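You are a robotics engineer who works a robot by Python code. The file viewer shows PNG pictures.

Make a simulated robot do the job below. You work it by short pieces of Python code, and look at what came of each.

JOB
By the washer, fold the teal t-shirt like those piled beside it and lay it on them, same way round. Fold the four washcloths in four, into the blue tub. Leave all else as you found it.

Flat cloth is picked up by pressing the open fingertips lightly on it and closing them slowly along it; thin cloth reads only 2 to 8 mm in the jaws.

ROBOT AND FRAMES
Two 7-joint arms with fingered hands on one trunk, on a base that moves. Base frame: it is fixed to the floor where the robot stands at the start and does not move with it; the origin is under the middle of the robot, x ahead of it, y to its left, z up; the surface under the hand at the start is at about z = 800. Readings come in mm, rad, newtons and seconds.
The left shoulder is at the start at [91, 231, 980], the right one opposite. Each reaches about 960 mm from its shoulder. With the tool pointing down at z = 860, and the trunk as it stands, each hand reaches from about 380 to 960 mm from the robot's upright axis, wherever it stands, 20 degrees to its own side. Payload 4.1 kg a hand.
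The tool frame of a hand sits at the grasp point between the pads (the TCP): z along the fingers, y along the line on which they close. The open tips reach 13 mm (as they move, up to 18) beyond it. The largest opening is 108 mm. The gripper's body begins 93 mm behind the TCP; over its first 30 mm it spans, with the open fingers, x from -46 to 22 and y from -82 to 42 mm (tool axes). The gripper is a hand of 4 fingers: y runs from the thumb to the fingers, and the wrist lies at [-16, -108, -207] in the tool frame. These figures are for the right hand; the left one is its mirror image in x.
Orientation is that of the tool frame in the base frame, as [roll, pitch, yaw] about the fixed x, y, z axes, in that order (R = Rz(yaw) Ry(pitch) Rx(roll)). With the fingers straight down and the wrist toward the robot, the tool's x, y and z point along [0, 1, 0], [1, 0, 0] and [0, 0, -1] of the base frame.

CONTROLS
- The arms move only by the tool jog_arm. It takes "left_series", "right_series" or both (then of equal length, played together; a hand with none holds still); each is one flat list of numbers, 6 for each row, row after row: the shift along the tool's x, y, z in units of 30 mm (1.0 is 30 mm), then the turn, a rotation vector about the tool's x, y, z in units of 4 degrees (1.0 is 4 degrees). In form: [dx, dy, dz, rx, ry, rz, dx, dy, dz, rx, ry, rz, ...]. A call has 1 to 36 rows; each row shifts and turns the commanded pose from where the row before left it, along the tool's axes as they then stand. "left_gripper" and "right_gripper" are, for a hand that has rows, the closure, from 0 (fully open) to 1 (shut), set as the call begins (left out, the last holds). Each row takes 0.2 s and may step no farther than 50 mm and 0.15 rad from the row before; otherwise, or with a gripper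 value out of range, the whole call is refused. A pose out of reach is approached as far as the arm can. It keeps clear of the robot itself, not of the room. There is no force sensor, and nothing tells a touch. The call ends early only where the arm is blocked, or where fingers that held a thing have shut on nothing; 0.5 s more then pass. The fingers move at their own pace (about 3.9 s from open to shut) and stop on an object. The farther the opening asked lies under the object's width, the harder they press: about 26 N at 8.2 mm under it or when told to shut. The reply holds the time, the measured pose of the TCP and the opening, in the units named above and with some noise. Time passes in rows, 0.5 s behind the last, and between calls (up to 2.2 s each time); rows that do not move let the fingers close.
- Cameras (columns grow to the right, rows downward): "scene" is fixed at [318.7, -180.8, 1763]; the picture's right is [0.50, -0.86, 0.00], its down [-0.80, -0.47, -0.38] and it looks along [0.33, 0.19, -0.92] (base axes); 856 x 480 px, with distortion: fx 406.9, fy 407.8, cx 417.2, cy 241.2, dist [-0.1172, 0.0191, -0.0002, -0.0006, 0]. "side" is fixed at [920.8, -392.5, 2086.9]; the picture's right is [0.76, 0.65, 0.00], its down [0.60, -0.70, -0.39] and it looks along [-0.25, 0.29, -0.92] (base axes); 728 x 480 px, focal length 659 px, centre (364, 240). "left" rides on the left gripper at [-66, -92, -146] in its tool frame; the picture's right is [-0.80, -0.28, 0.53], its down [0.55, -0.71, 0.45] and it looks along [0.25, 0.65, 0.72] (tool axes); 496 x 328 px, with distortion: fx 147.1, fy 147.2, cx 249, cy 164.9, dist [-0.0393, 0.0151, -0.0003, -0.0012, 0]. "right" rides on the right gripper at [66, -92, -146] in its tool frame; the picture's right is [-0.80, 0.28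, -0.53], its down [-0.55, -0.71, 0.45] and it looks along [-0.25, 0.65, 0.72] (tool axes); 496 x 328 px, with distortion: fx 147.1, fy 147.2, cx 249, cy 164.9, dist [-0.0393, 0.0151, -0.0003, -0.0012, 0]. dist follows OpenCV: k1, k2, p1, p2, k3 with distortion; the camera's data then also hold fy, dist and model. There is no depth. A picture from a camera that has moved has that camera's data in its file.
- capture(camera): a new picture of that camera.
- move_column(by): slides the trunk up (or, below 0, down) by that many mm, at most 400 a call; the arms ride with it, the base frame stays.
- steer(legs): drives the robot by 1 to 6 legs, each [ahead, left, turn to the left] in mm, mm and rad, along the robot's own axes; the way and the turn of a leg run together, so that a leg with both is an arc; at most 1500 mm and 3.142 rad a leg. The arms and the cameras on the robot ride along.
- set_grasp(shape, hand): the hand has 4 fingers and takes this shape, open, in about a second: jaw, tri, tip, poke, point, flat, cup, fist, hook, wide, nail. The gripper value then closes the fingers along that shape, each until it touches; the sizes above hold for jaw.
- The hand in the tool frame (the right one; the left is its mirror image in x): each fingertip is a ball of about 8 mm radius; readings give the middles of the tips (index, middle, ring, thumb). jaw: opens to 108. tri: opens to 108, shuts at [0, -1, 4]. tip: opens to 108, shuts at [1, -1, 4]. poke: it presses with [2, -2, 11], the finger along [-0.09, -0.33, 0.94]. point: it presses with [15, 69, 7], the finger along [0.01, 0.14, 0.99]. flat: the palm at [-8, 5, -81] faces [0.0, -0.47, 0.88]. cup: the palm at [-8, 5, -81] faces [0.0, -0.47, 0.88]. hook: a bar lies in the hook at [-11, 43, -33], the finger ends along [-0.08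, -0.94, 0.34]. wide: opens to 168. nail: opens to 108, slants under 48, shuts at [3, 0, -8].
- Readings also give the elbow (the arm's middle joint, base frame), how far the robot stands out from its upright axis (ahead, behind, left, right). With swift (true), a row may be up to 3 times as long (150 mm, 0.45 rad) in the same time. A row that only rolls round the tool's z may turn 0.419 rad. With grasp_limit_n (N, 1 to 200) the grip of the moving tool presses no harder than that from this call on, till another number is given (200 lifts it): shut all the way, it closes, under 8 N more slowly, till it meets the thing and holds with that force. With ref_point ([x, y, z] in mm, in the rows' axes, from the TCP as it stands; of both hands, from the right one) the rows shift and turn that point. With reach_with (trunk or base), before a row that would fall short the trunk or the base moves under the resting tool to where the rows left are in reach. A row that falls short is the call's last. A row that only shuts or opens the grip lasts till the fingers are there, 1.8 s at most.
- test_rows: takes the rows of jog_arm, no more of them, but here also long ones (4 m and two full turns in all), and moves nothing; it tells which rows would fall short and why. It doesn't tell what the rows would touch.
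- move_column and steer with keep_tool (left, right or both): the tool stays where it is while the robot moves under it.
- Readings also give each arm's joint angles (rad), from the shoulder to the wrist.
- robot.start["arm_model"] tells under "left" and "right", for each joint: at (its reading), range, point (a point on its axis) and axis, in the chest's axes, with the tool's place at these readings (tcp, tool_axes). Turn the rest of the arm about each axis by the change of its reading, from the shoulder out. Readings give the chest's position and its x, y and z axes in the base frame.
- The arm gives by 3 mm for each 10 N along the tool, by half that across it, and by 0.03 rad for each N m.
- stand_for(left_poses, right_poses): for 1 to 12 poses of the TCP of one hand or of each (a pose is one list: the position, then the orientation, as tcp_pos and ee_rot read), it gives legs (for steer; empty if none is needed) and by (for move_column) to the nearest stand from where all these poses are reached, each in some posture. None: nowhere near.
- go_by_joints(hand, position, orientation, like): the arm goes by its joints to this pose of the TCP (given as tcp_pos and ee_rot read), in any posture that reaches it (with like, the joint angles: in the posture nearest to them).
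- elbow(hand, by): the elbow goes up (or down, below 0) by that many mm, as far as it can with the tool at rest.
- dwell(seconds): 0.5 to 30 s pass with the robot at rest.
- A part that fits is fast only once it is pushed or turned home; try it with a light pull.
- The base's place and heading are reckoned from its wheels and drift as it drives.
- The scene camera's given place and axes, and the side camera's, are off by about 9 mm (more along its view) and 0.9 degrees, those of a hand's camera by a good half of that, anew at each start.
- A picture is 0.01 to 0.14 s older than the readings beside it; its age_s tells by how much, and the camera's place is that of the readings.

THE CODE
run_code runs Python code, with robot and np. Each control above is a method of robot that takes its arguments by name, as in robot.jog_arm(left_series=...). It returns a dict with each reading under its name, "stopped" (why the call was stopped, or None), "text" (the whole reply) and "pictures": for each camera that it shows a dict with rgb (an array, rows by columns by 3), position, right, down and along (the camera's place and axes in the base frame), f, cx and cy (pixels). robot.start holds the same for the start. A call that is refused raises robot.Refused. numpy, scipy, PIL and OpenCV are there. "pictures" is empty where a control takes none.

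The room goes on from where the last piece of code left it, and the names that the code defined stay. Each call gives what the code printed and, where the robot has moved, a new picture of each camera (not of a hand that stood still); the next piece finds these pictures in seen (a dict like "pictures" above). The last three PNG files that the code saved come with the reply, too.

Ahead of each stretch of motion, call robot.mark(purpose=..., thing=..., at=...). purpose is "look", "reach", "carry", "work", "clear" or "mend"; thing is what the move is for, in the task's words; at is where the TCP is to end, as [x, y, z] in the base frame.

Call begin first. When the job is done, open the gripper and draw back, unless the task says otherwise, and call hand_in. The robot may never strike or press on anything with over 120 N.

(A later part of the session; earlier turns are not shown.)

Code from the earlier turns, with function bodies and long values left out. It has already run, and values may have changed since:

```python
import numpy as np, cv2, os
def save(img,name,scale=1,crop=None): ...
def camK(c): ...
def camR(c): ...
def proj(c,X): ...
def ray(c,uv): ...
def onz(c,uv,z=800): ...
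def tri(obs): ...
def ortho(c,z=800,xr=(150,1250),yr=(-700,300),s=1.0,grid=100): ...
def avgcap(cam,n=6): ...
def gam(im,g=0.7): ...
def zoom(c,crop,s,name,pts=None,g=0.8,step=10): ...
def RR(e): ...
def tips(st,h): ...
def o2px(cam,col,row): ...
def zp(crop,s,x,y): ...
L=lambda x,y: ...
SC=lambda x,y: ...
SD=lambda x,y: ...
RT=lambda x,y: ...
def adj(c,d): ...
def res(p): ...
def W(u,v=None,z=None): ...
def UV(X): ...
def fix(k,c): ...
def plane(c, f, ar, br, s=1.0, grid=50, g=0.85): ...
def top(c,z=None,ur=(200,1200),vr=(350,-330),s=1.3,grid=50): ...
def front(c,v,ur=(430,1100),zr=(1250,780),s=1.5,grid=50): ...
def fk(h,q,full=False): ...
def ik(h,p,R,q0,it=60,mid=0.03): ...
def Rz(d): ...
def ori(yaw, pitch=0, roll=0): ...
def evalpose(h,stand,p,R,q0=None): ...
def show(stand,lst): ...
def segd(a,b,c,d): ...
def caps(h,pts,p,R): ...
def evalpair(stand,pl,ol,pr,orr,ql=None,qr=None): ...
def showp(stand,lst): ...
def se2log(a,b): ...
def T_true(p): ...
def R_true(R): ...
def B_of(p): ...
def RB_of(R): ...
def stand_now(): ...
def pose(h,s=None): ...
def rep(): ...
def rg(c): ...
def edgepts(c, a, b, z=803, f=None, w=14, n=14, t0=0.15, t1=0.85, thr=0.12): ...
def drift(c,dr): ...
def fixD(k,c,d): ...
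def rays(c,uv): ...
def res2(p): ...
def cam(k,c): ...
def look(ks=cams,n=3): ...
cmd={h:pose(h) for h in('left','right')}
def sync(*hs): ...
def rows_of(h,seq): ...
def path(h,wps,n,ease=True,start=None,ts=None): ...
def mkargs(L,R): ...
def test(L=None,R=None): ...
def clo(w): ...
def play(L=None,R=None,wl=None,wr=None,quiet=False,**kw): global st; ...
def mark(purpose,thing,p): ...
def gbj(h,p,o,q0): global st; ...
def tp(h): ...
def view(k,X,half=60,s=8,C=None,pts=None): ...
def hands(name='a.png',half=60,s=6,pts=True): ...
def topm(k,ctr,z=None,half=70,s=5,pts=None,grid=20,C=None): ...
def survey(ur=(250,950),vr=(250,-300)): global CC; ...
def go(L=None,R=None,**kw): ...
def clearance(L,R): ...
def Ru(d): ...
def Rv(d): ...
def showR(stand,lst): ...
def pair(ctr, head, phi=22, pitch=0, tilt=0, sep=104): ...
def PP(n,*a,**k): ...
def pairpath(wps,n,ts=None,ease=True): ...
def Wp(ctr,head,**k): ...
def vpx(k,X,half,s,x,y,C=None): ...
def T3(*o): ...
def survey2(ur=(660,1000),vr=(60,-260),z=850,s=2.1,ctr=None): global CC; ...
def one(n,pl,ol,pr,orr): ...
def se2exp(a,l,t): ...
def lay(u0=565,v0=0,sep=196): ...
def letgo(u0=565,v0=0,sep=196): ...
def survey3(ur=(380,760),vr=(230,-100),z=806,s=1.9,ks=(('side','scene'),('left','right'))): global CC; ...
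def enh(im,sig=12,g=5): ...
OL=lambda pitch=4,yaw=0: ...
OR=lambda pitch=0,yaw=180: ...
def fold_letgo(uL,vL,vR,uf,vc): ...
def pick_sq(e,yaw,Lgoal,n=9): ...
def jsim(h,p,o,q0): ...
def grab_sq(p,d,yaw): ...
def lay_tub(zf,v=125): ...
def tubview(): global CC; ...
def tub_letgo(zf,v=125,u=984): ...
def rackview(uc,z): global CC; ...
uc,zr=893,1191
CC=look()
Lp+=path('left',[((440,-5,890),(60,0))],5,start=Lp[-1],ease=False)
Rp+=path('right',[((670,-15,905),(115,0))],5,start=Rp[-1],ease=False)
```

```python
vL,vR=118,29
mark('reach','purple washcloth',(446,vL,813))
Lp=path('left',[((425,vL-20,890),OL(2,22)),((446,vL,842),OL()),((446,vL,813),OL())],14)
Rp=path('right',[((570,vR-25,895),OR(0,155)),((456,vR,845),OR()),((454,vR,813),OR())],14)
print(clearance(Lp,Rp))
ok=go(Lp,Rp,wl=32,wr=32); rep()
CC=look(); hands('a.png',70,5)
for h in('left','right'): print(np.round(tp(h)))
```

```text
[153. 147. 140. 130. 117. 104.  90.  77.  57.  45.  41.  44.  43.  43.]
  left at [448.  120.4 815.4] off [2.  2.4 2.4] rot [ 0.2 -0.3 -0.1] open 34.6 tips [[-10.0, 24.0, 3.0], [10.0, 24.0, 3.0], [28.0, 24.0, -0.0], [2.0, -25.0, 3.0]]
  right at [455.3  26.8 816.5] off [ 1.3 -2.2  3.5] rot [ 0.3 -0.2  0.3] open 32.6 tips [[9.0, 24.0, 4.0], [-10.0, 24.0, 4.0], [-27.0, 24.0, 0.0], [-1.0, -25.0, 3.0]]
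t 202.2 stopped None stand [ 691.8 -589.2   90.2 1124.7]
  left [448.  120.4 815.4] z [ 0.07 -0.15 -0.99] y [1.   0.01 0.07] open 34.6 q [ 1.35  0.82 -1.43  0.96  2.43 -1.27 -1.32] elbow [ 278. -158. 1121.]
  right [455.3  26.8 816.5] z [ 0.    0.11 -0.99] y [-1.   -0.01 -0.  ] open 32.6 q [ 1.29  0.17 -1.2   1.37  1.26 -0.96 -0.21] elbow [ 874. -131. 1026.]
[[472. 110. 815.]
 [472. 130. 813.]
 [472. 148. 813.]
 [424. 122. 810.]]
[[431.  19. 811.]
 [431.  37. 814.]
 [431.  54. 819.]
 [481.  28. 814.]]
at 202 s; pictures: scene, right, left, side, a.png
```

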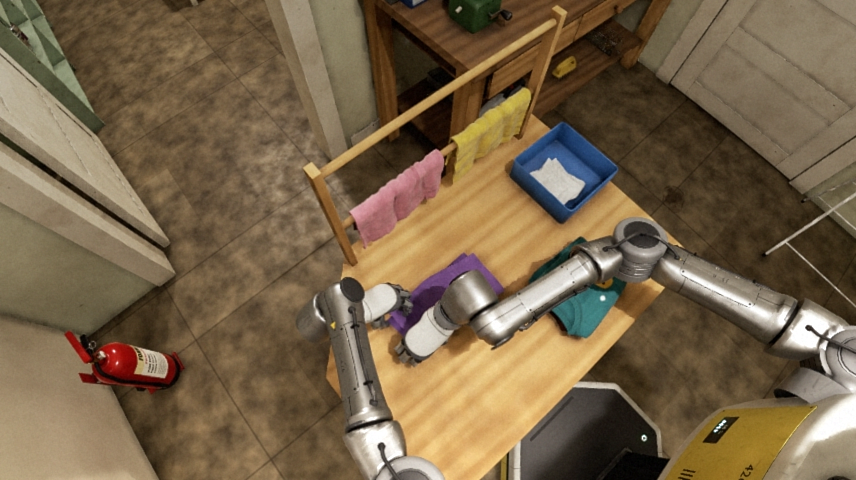

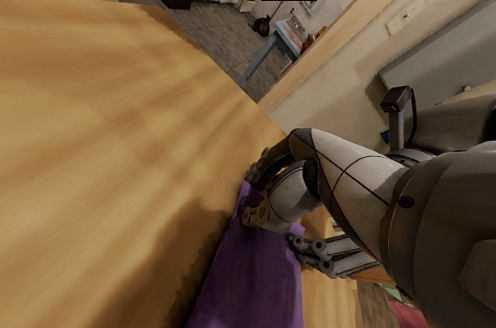

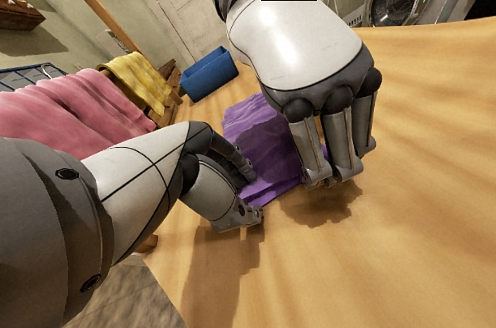

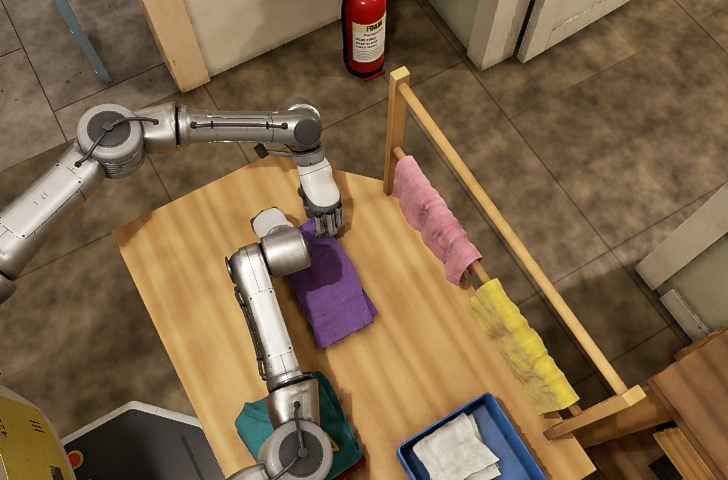

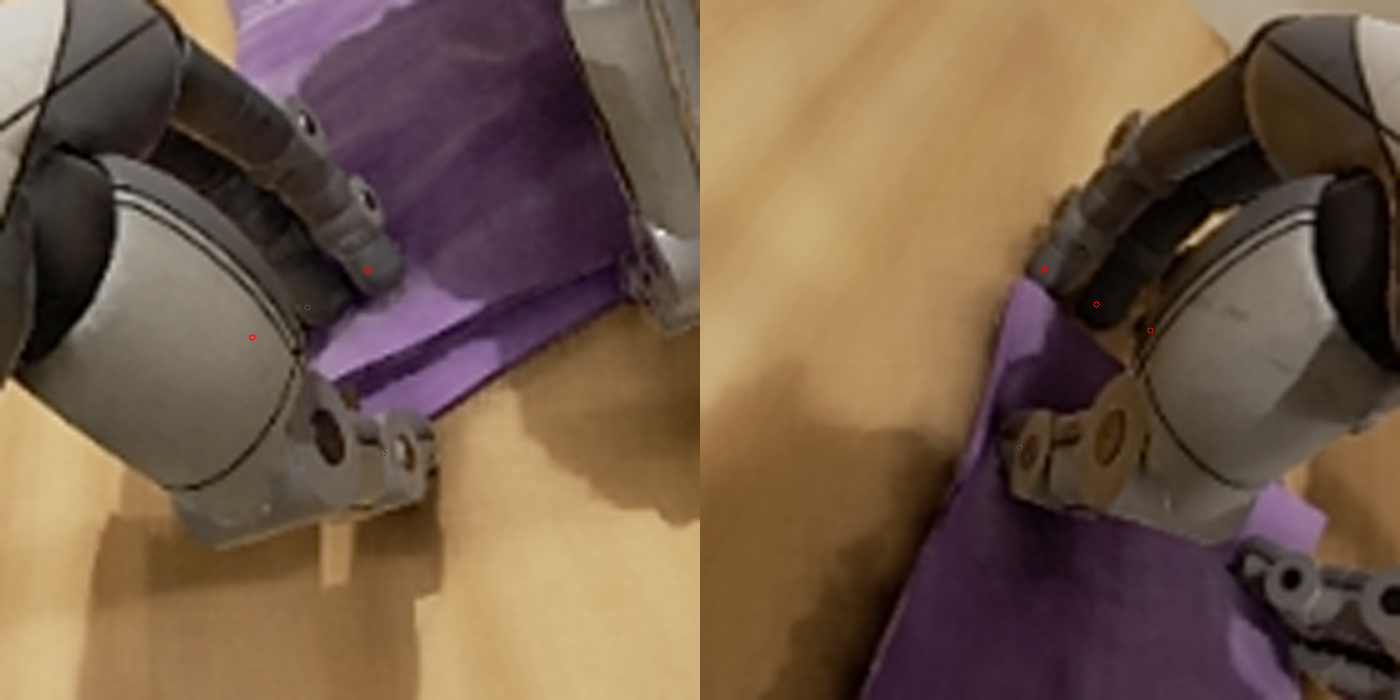

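```python
mark('work','fold purple washcloth',(668,vL-4,834))
Lp=path('left',[((466,vL,813),OL())],5,ease=False); Rp=path('right',[((467,vR,813),OR())],5,ease=False)
Lp+=[Lp[-1]]*3; Rp+=[Rp[-1]]*3
ok=go(Lp,Rp,wl=0,wr=0,grasp_limit_n=14); rep()
CC=look(); hands('a.png',70,5)
```

```text
left at [467.9 120.3 815.9] off [1.9 2.3 2.9] rot [ 0.2 -0.2  0. ] open 12.2 tips [[-9.0, 11.0, 3.0], [10.0, 12.0, 3.0], [28.0, 9.0, -1.0], [-1.0, -7.0, 1.0]]
  right at [466.8  27.5 817.5] off [-0.2 -1.5  4.5] rot [ 0.4 -0.1  0.3] open 0.0 tips [[8.0, 5.0, 4.0], [-10.0, 6.0, 5.0], [-27.0, 2.0, 0.0], [1.0, -14.0, 4.0]]
t 204.3 stopped None stand [ 691.7 -589.3   90.2 1124.4]
  left [467.9 120.3 815.9] z [ 0.07 -0.15 -0.99] y [1.   0.01 0.07] open 12.2 q [ 1.36  0.8  -1.43  1.    2.41 -1.24 -1.28] elbow [ 284. -155. 1121.]
  right [466.8  27.5 817.5] z [ 0.    0.11 -0.99] y [-1.   -0.01 -0.  ] open 0.0 q [ 1.28  0.2  -1.19  1.41  1.26 -0.96 -0.21] elbow [ 886. -130. 1025.]
at 204 s; pictures: scene, right, left, side, a.png
```

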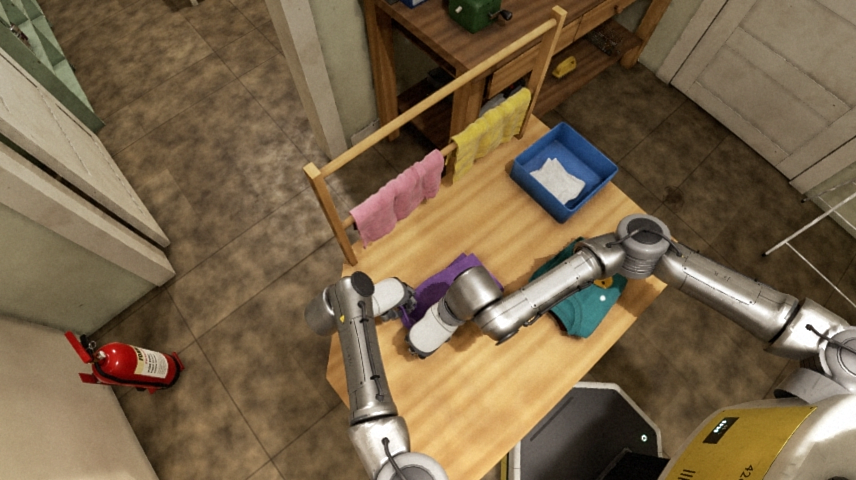

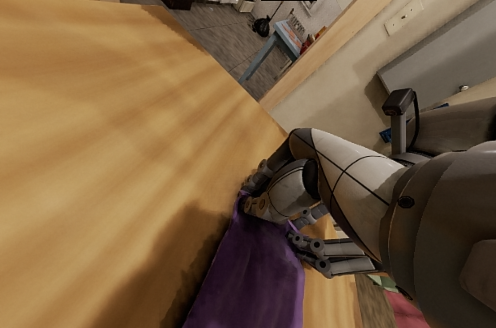

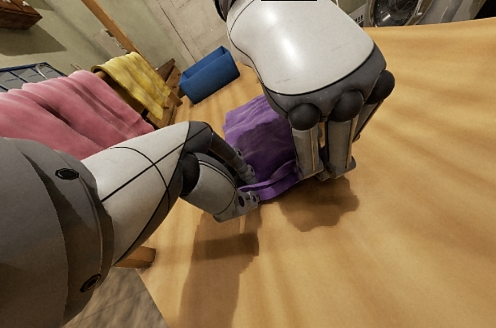

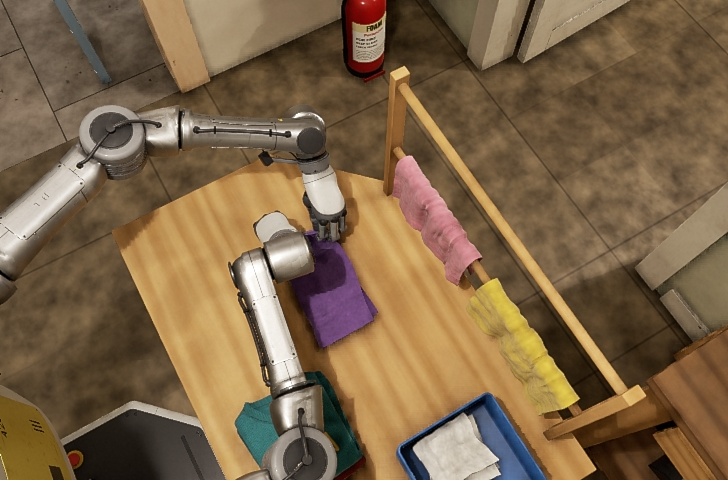

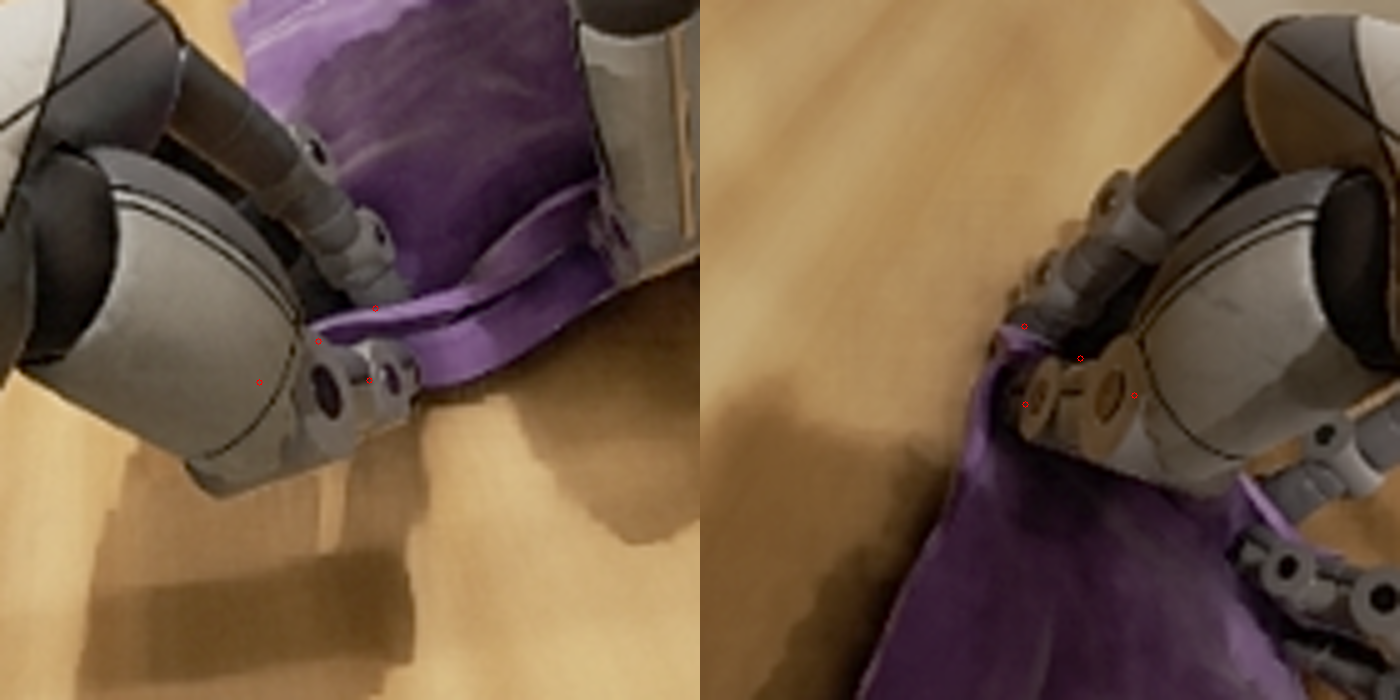

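```python
ts=[0,.16,.42,.72,1]
LA=path('left',[((474,vL,840),OL(4)),((525,vL-1,888),OL(-3)),((610,vL-3,876),OL(-15)),((668,vL-5,834),OL(-22))],16,ts=ts)
RA=path('right',[((474,vR,840),OR(0)),((525,vR-1,888),OR(4)),((610,vR-3,876),OR(10)),((668,vR-5,834),OR(12))],16,ts=ts)
print(clearance(LA,RA)); print(test(LA,RA))
ok=go(LA[:7],RA[:7],wl=0,wr=0); rep()
CC=look(); hands('a.png',90,4)
```

```text
[41. 41. 41. 41. 40. 40. 40. 39. 39. 38. 38. 38. 37. 37. 37. 37.]
every row is in reach
left fingertips at the last pose, as now bent (base frame): [[670.0, -113.0, 827.0], [677.0, -96.0, 825.0], [681.0, -78.0, 826.0], [657.0, -100.0, 836.0]]
right fingertips at the last pose, as now bent (base frame): [[628.0, -194.0, 829.0], [632.0, -177.0, 831.0], [642.0, -162.0, 836.0], [648.0, -192.0, 827.0]]
  left at [527.  119.2 887.4] off [ 2.   2.2 -0.6] rot [0.1 0.  0.1] open 5.1 tips [[-8.0, 10.0, 5.0], [10.0, 11.0, 4.0], [27.0, 4.0, 0.0], [-1.0, -8.0, 2.0]]
  right at [526.4  25.8 886.5] off [ 1.4 -2.2 -1.5] rot [ 0.  -0.4  0.4] open 0.0 tips [[7.0, 6.0, 6.0], [-10.0, 6.0, 7.0], [-26.0, 1.0, -0.0], [-0.0, -13.0, 4.0]]
t 206.2 stopped None stand [ 691.7 -589.3   90.2 1124.6]
  left [527.  119.2 887.4] z [-0.05 -0.15 -0.99] y [ 1.   -0.01 -0.05] open 5.1 q [ 1.54  0.79 -1.52  1.16  2.37 -1.2  -1.04] elbow [ 306. -146. 1182.]
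  right [526.4  25.8 886.5] z [-0.06  0.1  -0.99] y [-1.   -0.01  0.06] open 0.0 q [ 1.27  0.39 -1.09  1.65  1.34 -1.01 -0.19] elbow [ 960. -123. 1046.]
at 206 s; pictures: scene, right, left, side, a.png
```

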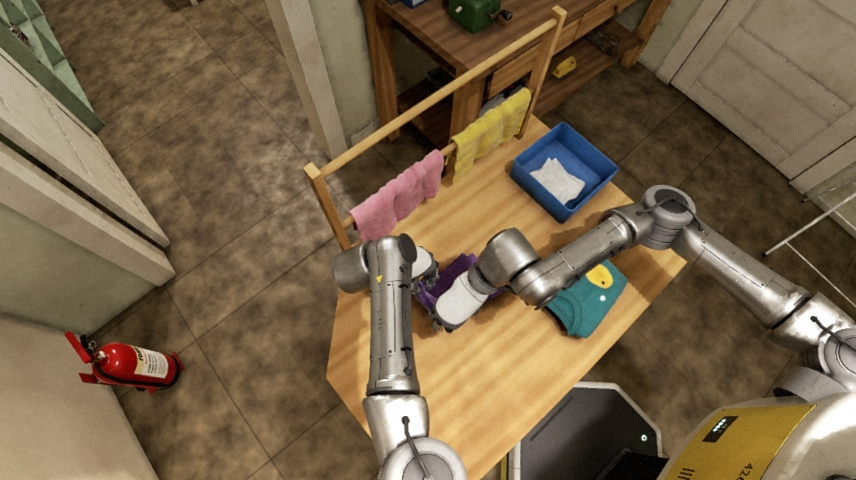

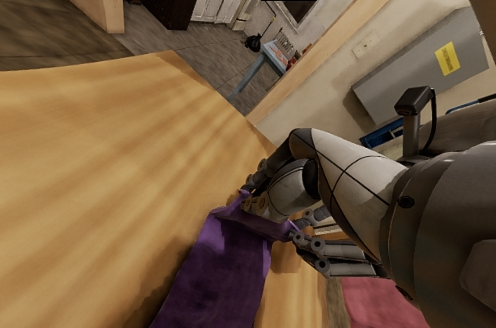

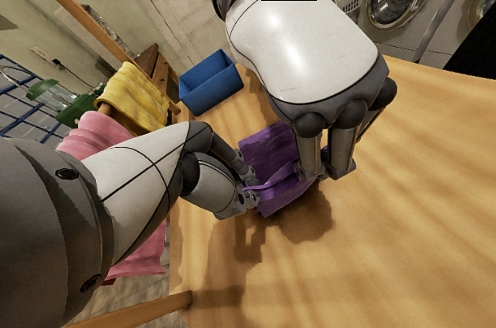

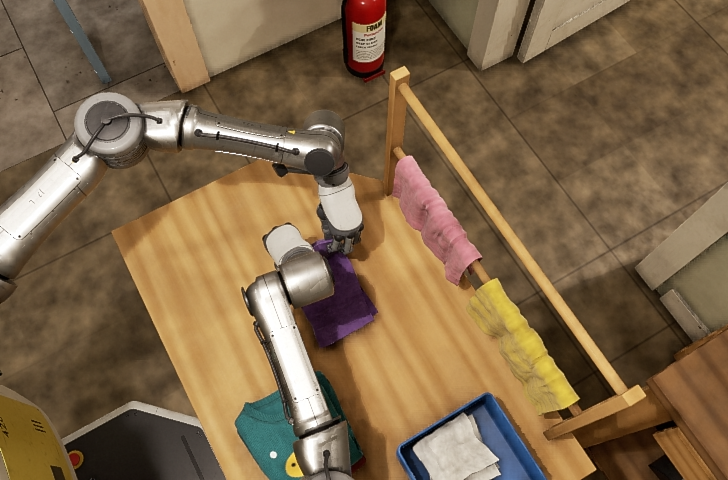

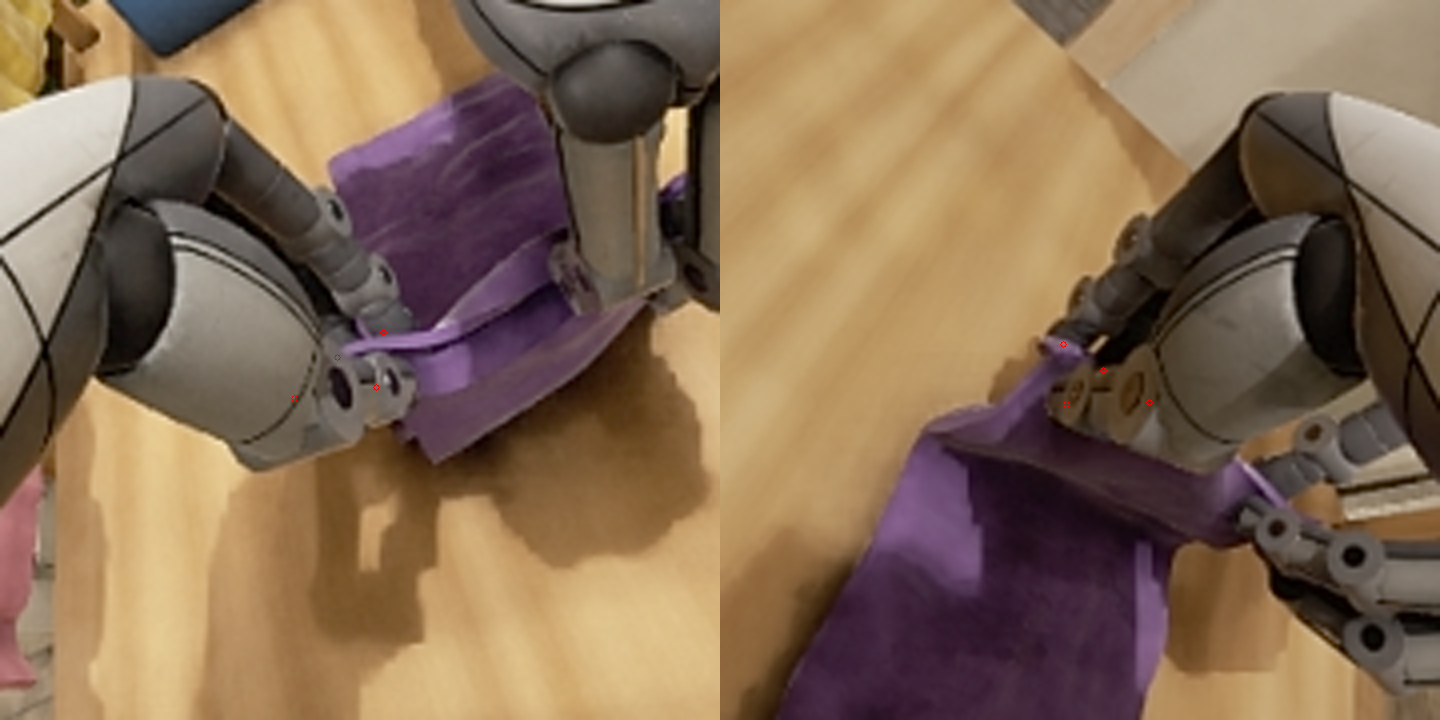

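```python
CC=look(n=5)
save(np.vstack([np.hstack([view('left',(520,90,860),50,7),view('right',(520,60,850),50,7)]),np.hstack([view('side',(530,80,850),50,7),view('scene',(530,80,850),50,7)])]),'a.png')
```

```text
at 206 s; pictures: a.png
```

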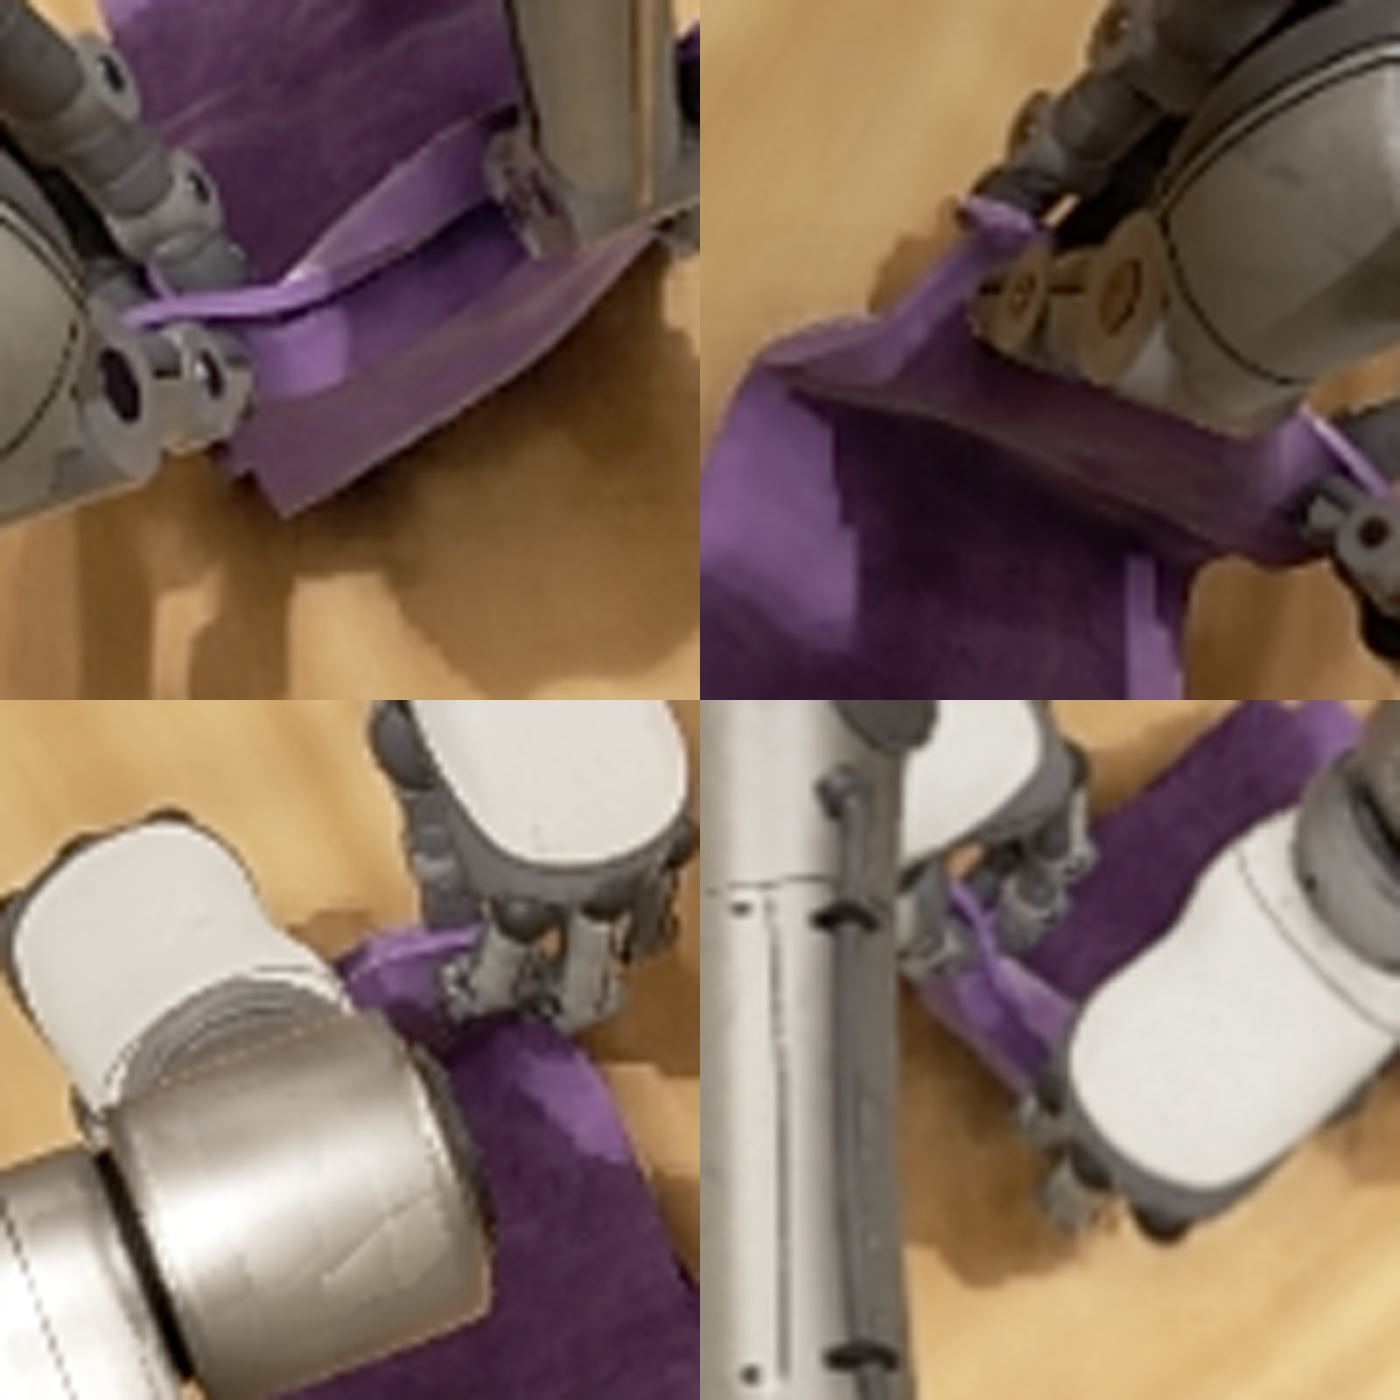

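```python
c=CC['left']; uv=proj(c,W(np.array([520,90,860.]))); x0=int(uv[0]-50); y0=int(uv[1]-50)
from scipy.optimize import least_squares
for px,vv in (((285,515),132),((240,470),143),((650,230),15),((330,290),100),((490,200),55),((490,120),55)):
    t=np.array([x0+px[0]/7-.5,y0+px[1]/7-.5])
    r=least_squares(lambda x: proj(c,W(np.array([x[0],vv,x[1]])))-t,[510,850]); print(px,vv,r.x.round())
```

```text
(285, 515) 132 [526. 779.]
(240, 470) 143 [549. 762.]
(650, 230) 15 [545. 788.]
(330, 290) 100 [612. 713.]
(490, 200) 55 [528. 875.]
(490, 120) 55 [514. 924.]
at 206 s; pictures: none, as the robot has not moved
```

```python
print('cam',UV(c['position']) if 'position' in c else c.keys())
for px in ((285,515),(240,470),(500,385),(650,230),(330,290),(490,200)):
    t=np.array([x0+px[0]/7-.5,y0+px[1]/7-.5]); out=[]
    for z in (805,825,845,865,885):
        r=least_squares(lambda x: proj(c,W(np.array([x[0],x[1],z])))-t,[510,80]); out.append((z,)+tuple(int(a) for a in r.x.round()))
    print(px,out)
```

```text
cam [ 438.106   75.898 1046.103]
(285, 515) [(805, 517, 127), (825, 511, 122), (845, 504, 118), (865, 498, 114), (885, 491, 110)]
(240, 470) [(805, 532, 133), (825, 524, 128), (845, 516, 123), (865, 509, 119), (885, 501, 114)]
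(500, 385) [(805, 522, 68), (825, 515, 68), (845, 508, 69), (865, 501, 70), (885, 494, 70)]
(650, 230) [(805, 539, 19), (825, 530, 24), (845, 522, 28), (865, 514, 33), (885, 505, 38)]
(330, 290) [(805, 564, 93), (825, 554, 92), (845, 543, 90), (865, 533, 89), (885, 522, 88)]
(490, 200) [(805, 565, 46), (825, 555, 49), (845, 544, 51), (865, 534, 54), (885, 523, 56)]
at 206 s; pictures: none, as the robot has not moved
```

```python
ok=go(LA[7:],RA[7:]); rep()
survey3((480,760),(200,-40),z=812,s=2.5)
hands('a.png',90,4)
```

```text
left at [669.2 115.  833.5] off [ 1.2  2.  -0.5] rot [ 0.1 -0.  -0.1] open 3.8 tips [[-9.0, 9.0, 3.0], [10.0, 11.0, 4.0], [29.0, 4.0, 0.0], [-1.0, -8.0, 4.0]]
  right at [669.4  23.2 833.3] off [ 1.4 -0.8 -0.7] rot [ 0.1 -0.3 -0. ] open 0.0 tips [[7.0, 6.0, 6.0], [-10.0, 6.0, 7.0], [-26.0, 1.0, -0.0], [0.0, -12.0, 4.0]]
t 209.3 stopped None stand [ 691.8 -589.2   90.2 1124.2]
  left [669.2 115.  833.5] z [-0.37 -0.14 -0.92] y [ 0.93 -0.06 -0.37] open 3.8 q [ 1.63  0.37 -1.67  0.97  2.18 -1.2  -0.79] elbow [ 468. -113. 1165.]
  right [669.4  23.2 833.3] z [-0.2   0.1  -0.97] y [-0.98 -0.02  0.2 ] open 0.0 q [ 1.    0.7  -1.    1.86  1.46 -0.88 -0.45] elbow [1099. -181.  999.]
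at 209 s; pictures: scene, right, left, side, b.png, a.png
```

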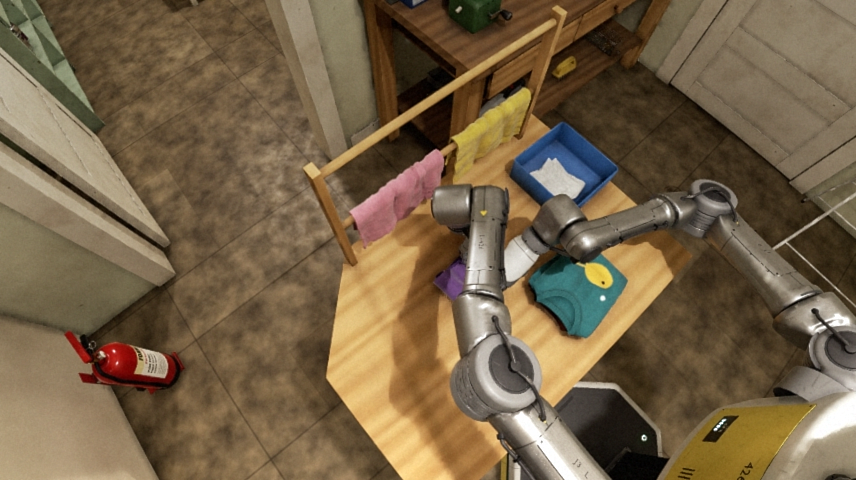

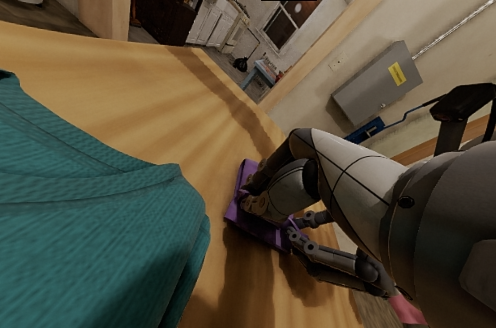

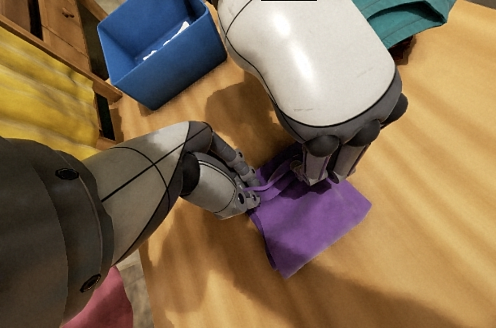

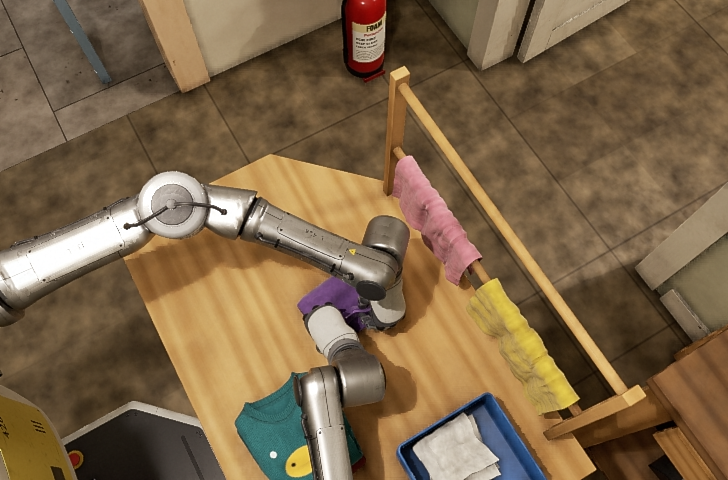

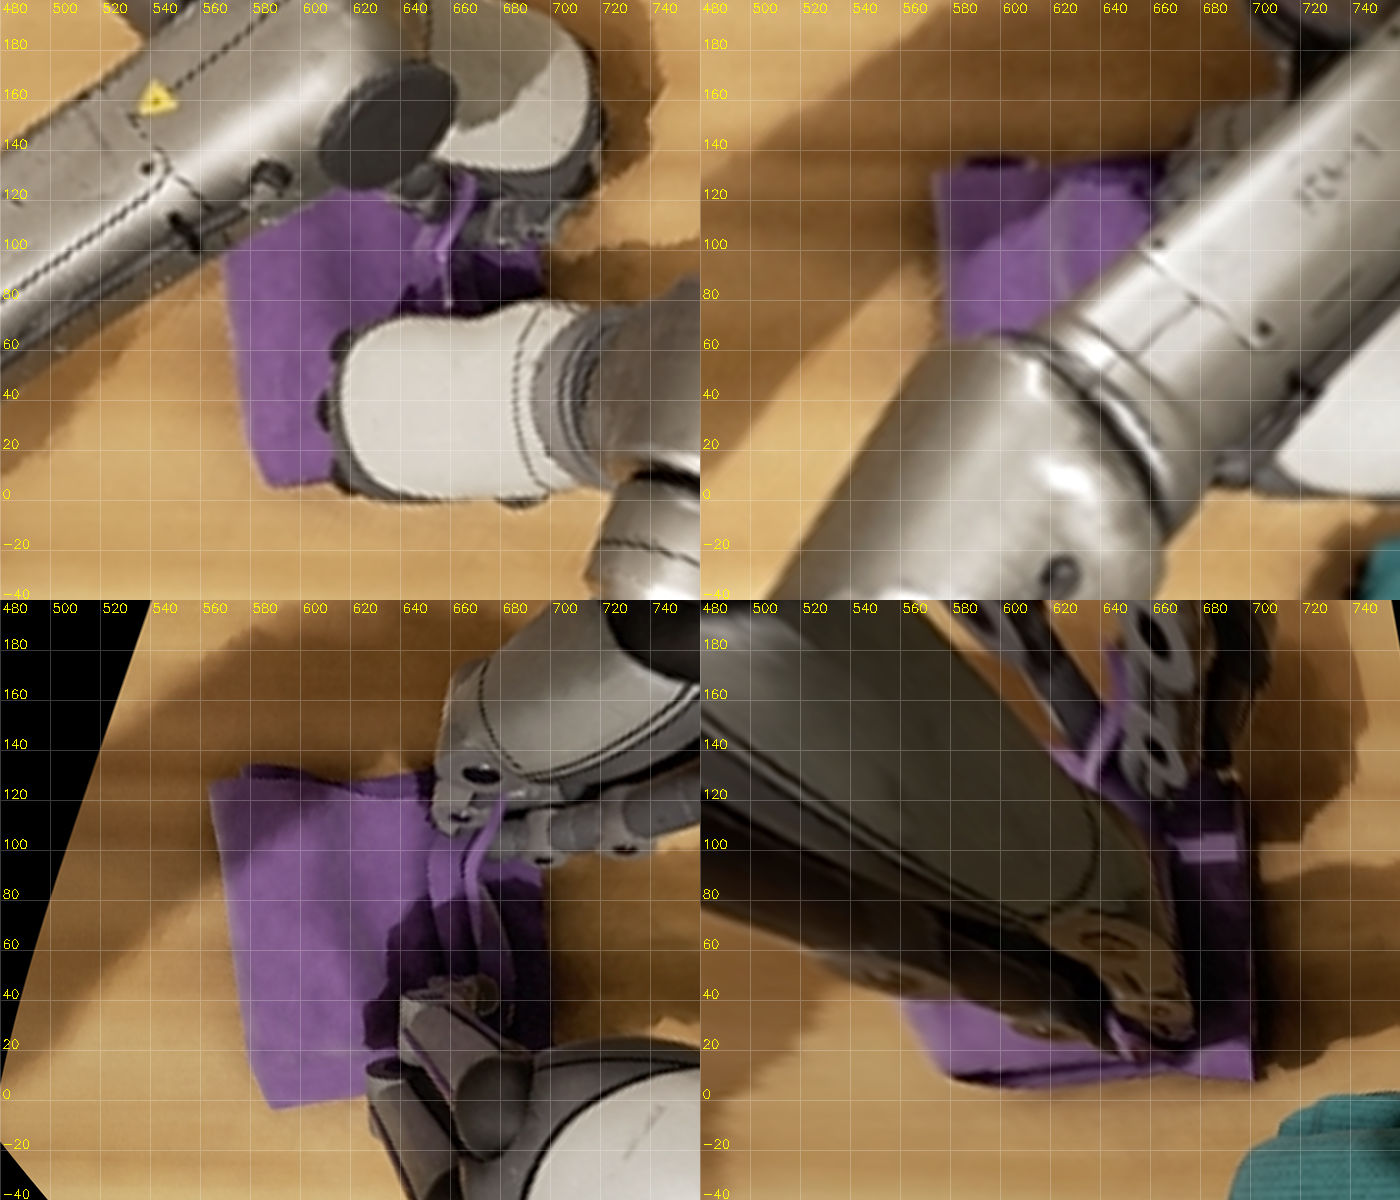

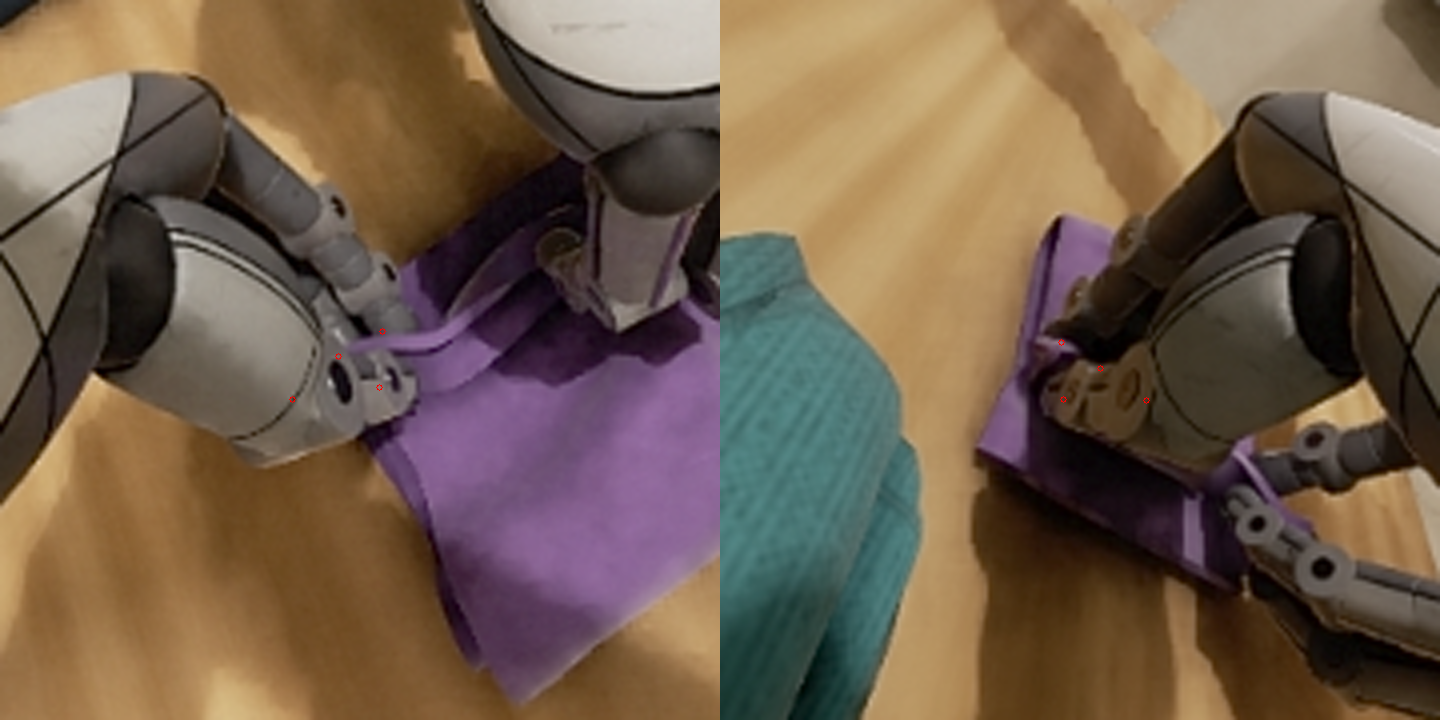

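```python
def fold_letgo2(uL,vL,vR,uf,vc,Lend=((490,150,1040),(40,5))):
    ts=[0,.2,.4,.55,1]
    Lp=path('left',[((uL+8,vL+2,837),OL(-14)),((uL+42,vL+6,838),OL(0)),((uL+48,vL+12,878),OL(4)),Lend],18,ts=ts,ease=False)
    Rp=path('right',[((uL+8,vR+3,837),OR(8)),((uL+42,vR+8,838),OR(0)),((uL+44,vR+10,878),OR(0)),((uf+35,vc-15,885),ori(180,-8))],18,ts=ts,ease=False)
    return Lp,Rp
mark('clear','purple washcloth',(490,150,1040))
Lp,Rp=fold_letgo2(668,113,24,577,70)
print(clearance(Lp,Rp), max(np.linalg.norm(Lp[i+1][0]-Lp[i][0]) for i in range(len(Lp)-1)))
ok=go(Lp,Rp,wl=34,wr=36); rep()
survey3((480,760),(200,-40),z=814,s=2.5)
```

```text
[ 37.  37.  37.  37.  37.  37.  37.  38.  40.  42.  40.  41.  44.  45.  48.  58.  75. 100.] 53.75515633092966
Traceback (most recent call last):
  File "code83", line 9, in <module>
    ok=go(Lp,Rp,wl=34,wr=36); rep()
  File "code25", line 6, in go
    play(L,R,**kw); return True
    ~~~~^^^^^^^^^^
  File "code15", line 40, in play
    st=robot.jog_arm(**a,**kw)
Refused: row 18 steps farther than a row can; nothing moved
at 209 s; pictures: scene, side
```

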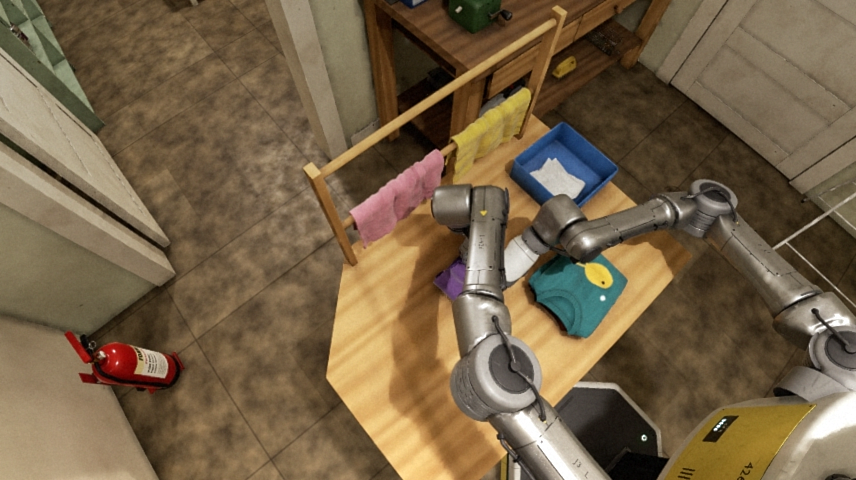

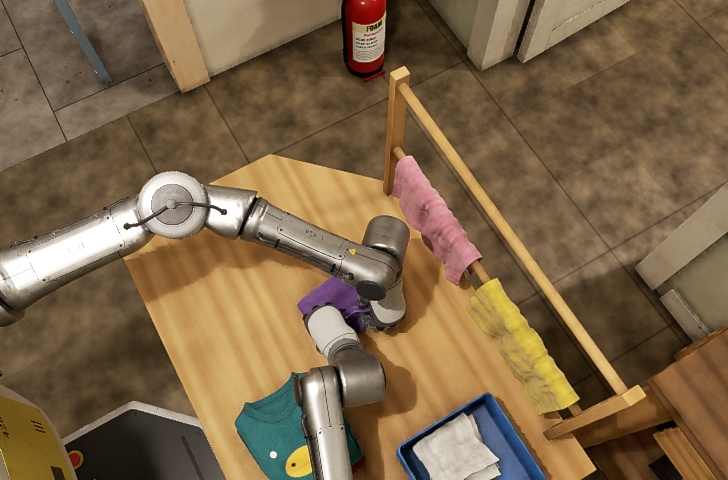

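```python
print([ (cmd[h][0]-pose(h)[0]).round(1) for h in ('left','right')])
def fold_letgo2(uL,vL,vR,uf,vc,Lend=((510,150,1030),(40,5))):
    ts=[0,.19,.38,.52,1]
    Lp=path('left',[((uL+8,vL+2,837),OL(-14)),((uL+42,vL+6,838),OL(0)),((uL+48,vL+12,878),OL(4)),Lend],19,ts=ts,ease=False)
    Rp=path('right',[((uL+8,vR+3,837),OR(8)),((uL+42,vR+8,838),OR(0)),((uL+44,vR+10,878),OR(0)),((uf+35,vc-15,885),ori(180,-8))],19,ts=ts,ease=False)
    return Lp,Rp
Lp,Rp=fold_letgo2(668,113,24,577,70)
m=max(np.linalg.norm(Lp[i+1][0]-Lp[i][0]) for i in range(len(Lp)-1)); print(clearance(Lp,Rp), m)
assert m<49 and np.linalg.norm(cmd['left'][0]-pose('left')[0])<6
ok=go(Lp,Rp,wl=34,wr=36); rep()
survey3((480,760),(200,-40),z=814,s=2.5)
```

```text
[array([-1.2, -2. ,  0.5]), array([-1.4,  0.8,  0.7])]
[37. 37. 37. 37. 37. 37. 37. 38. 40. 41. 40. 40. 43. 45. 45. 47. 54. 66. 83.] 43.91106954024026
  left at [ 510.6  150.7 1029.3] off [ 0.6  0.7 -0.7] rot [ 0.3 -0.  -0.2] open 37.1 tips [[-10.0, 25.0, 4.0], [10.0, 25.0, 3.0], [28.0, 25.0, -0.0], [2.0, -26.0, 2.0]]
  right at [611.9  52.9 884.5] off [-0.1 -2.1 -0.5] rot [-0.1 -0.3  0.4] open 34.9 tips [[9.0, 26.0, 4.0], [-10.0, 26.0, 4.0], [-27.0, 26.0, 0.0], [-2.0, -27.0, 3.0]]
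t 214.4 stopped None stand [ 691.7 -589.3   90.2 1124.2]
  left [ 510.6  150.7 1029.3] z [ 0.07  0.06 -1.  ] y [0.77 0.64 0.09] open 37.1 q [ 1.95  1.06 -1.91  1.62  2.2  -0.55 -0.23] elbow [ 255. -220. 1320.]
  right [611.9  52.9 884.5] z [ 0.14 -0.   -0.99] y [-0.99 -0.01 -0.14] open 34.9 q [ 1.34  0.47 -1.09  1.54  1.54 -1.22 -0.3 ] elbow [ 980. -119. 1081.]
at 214 s; pictures: scene, right, left, side, b.png
```

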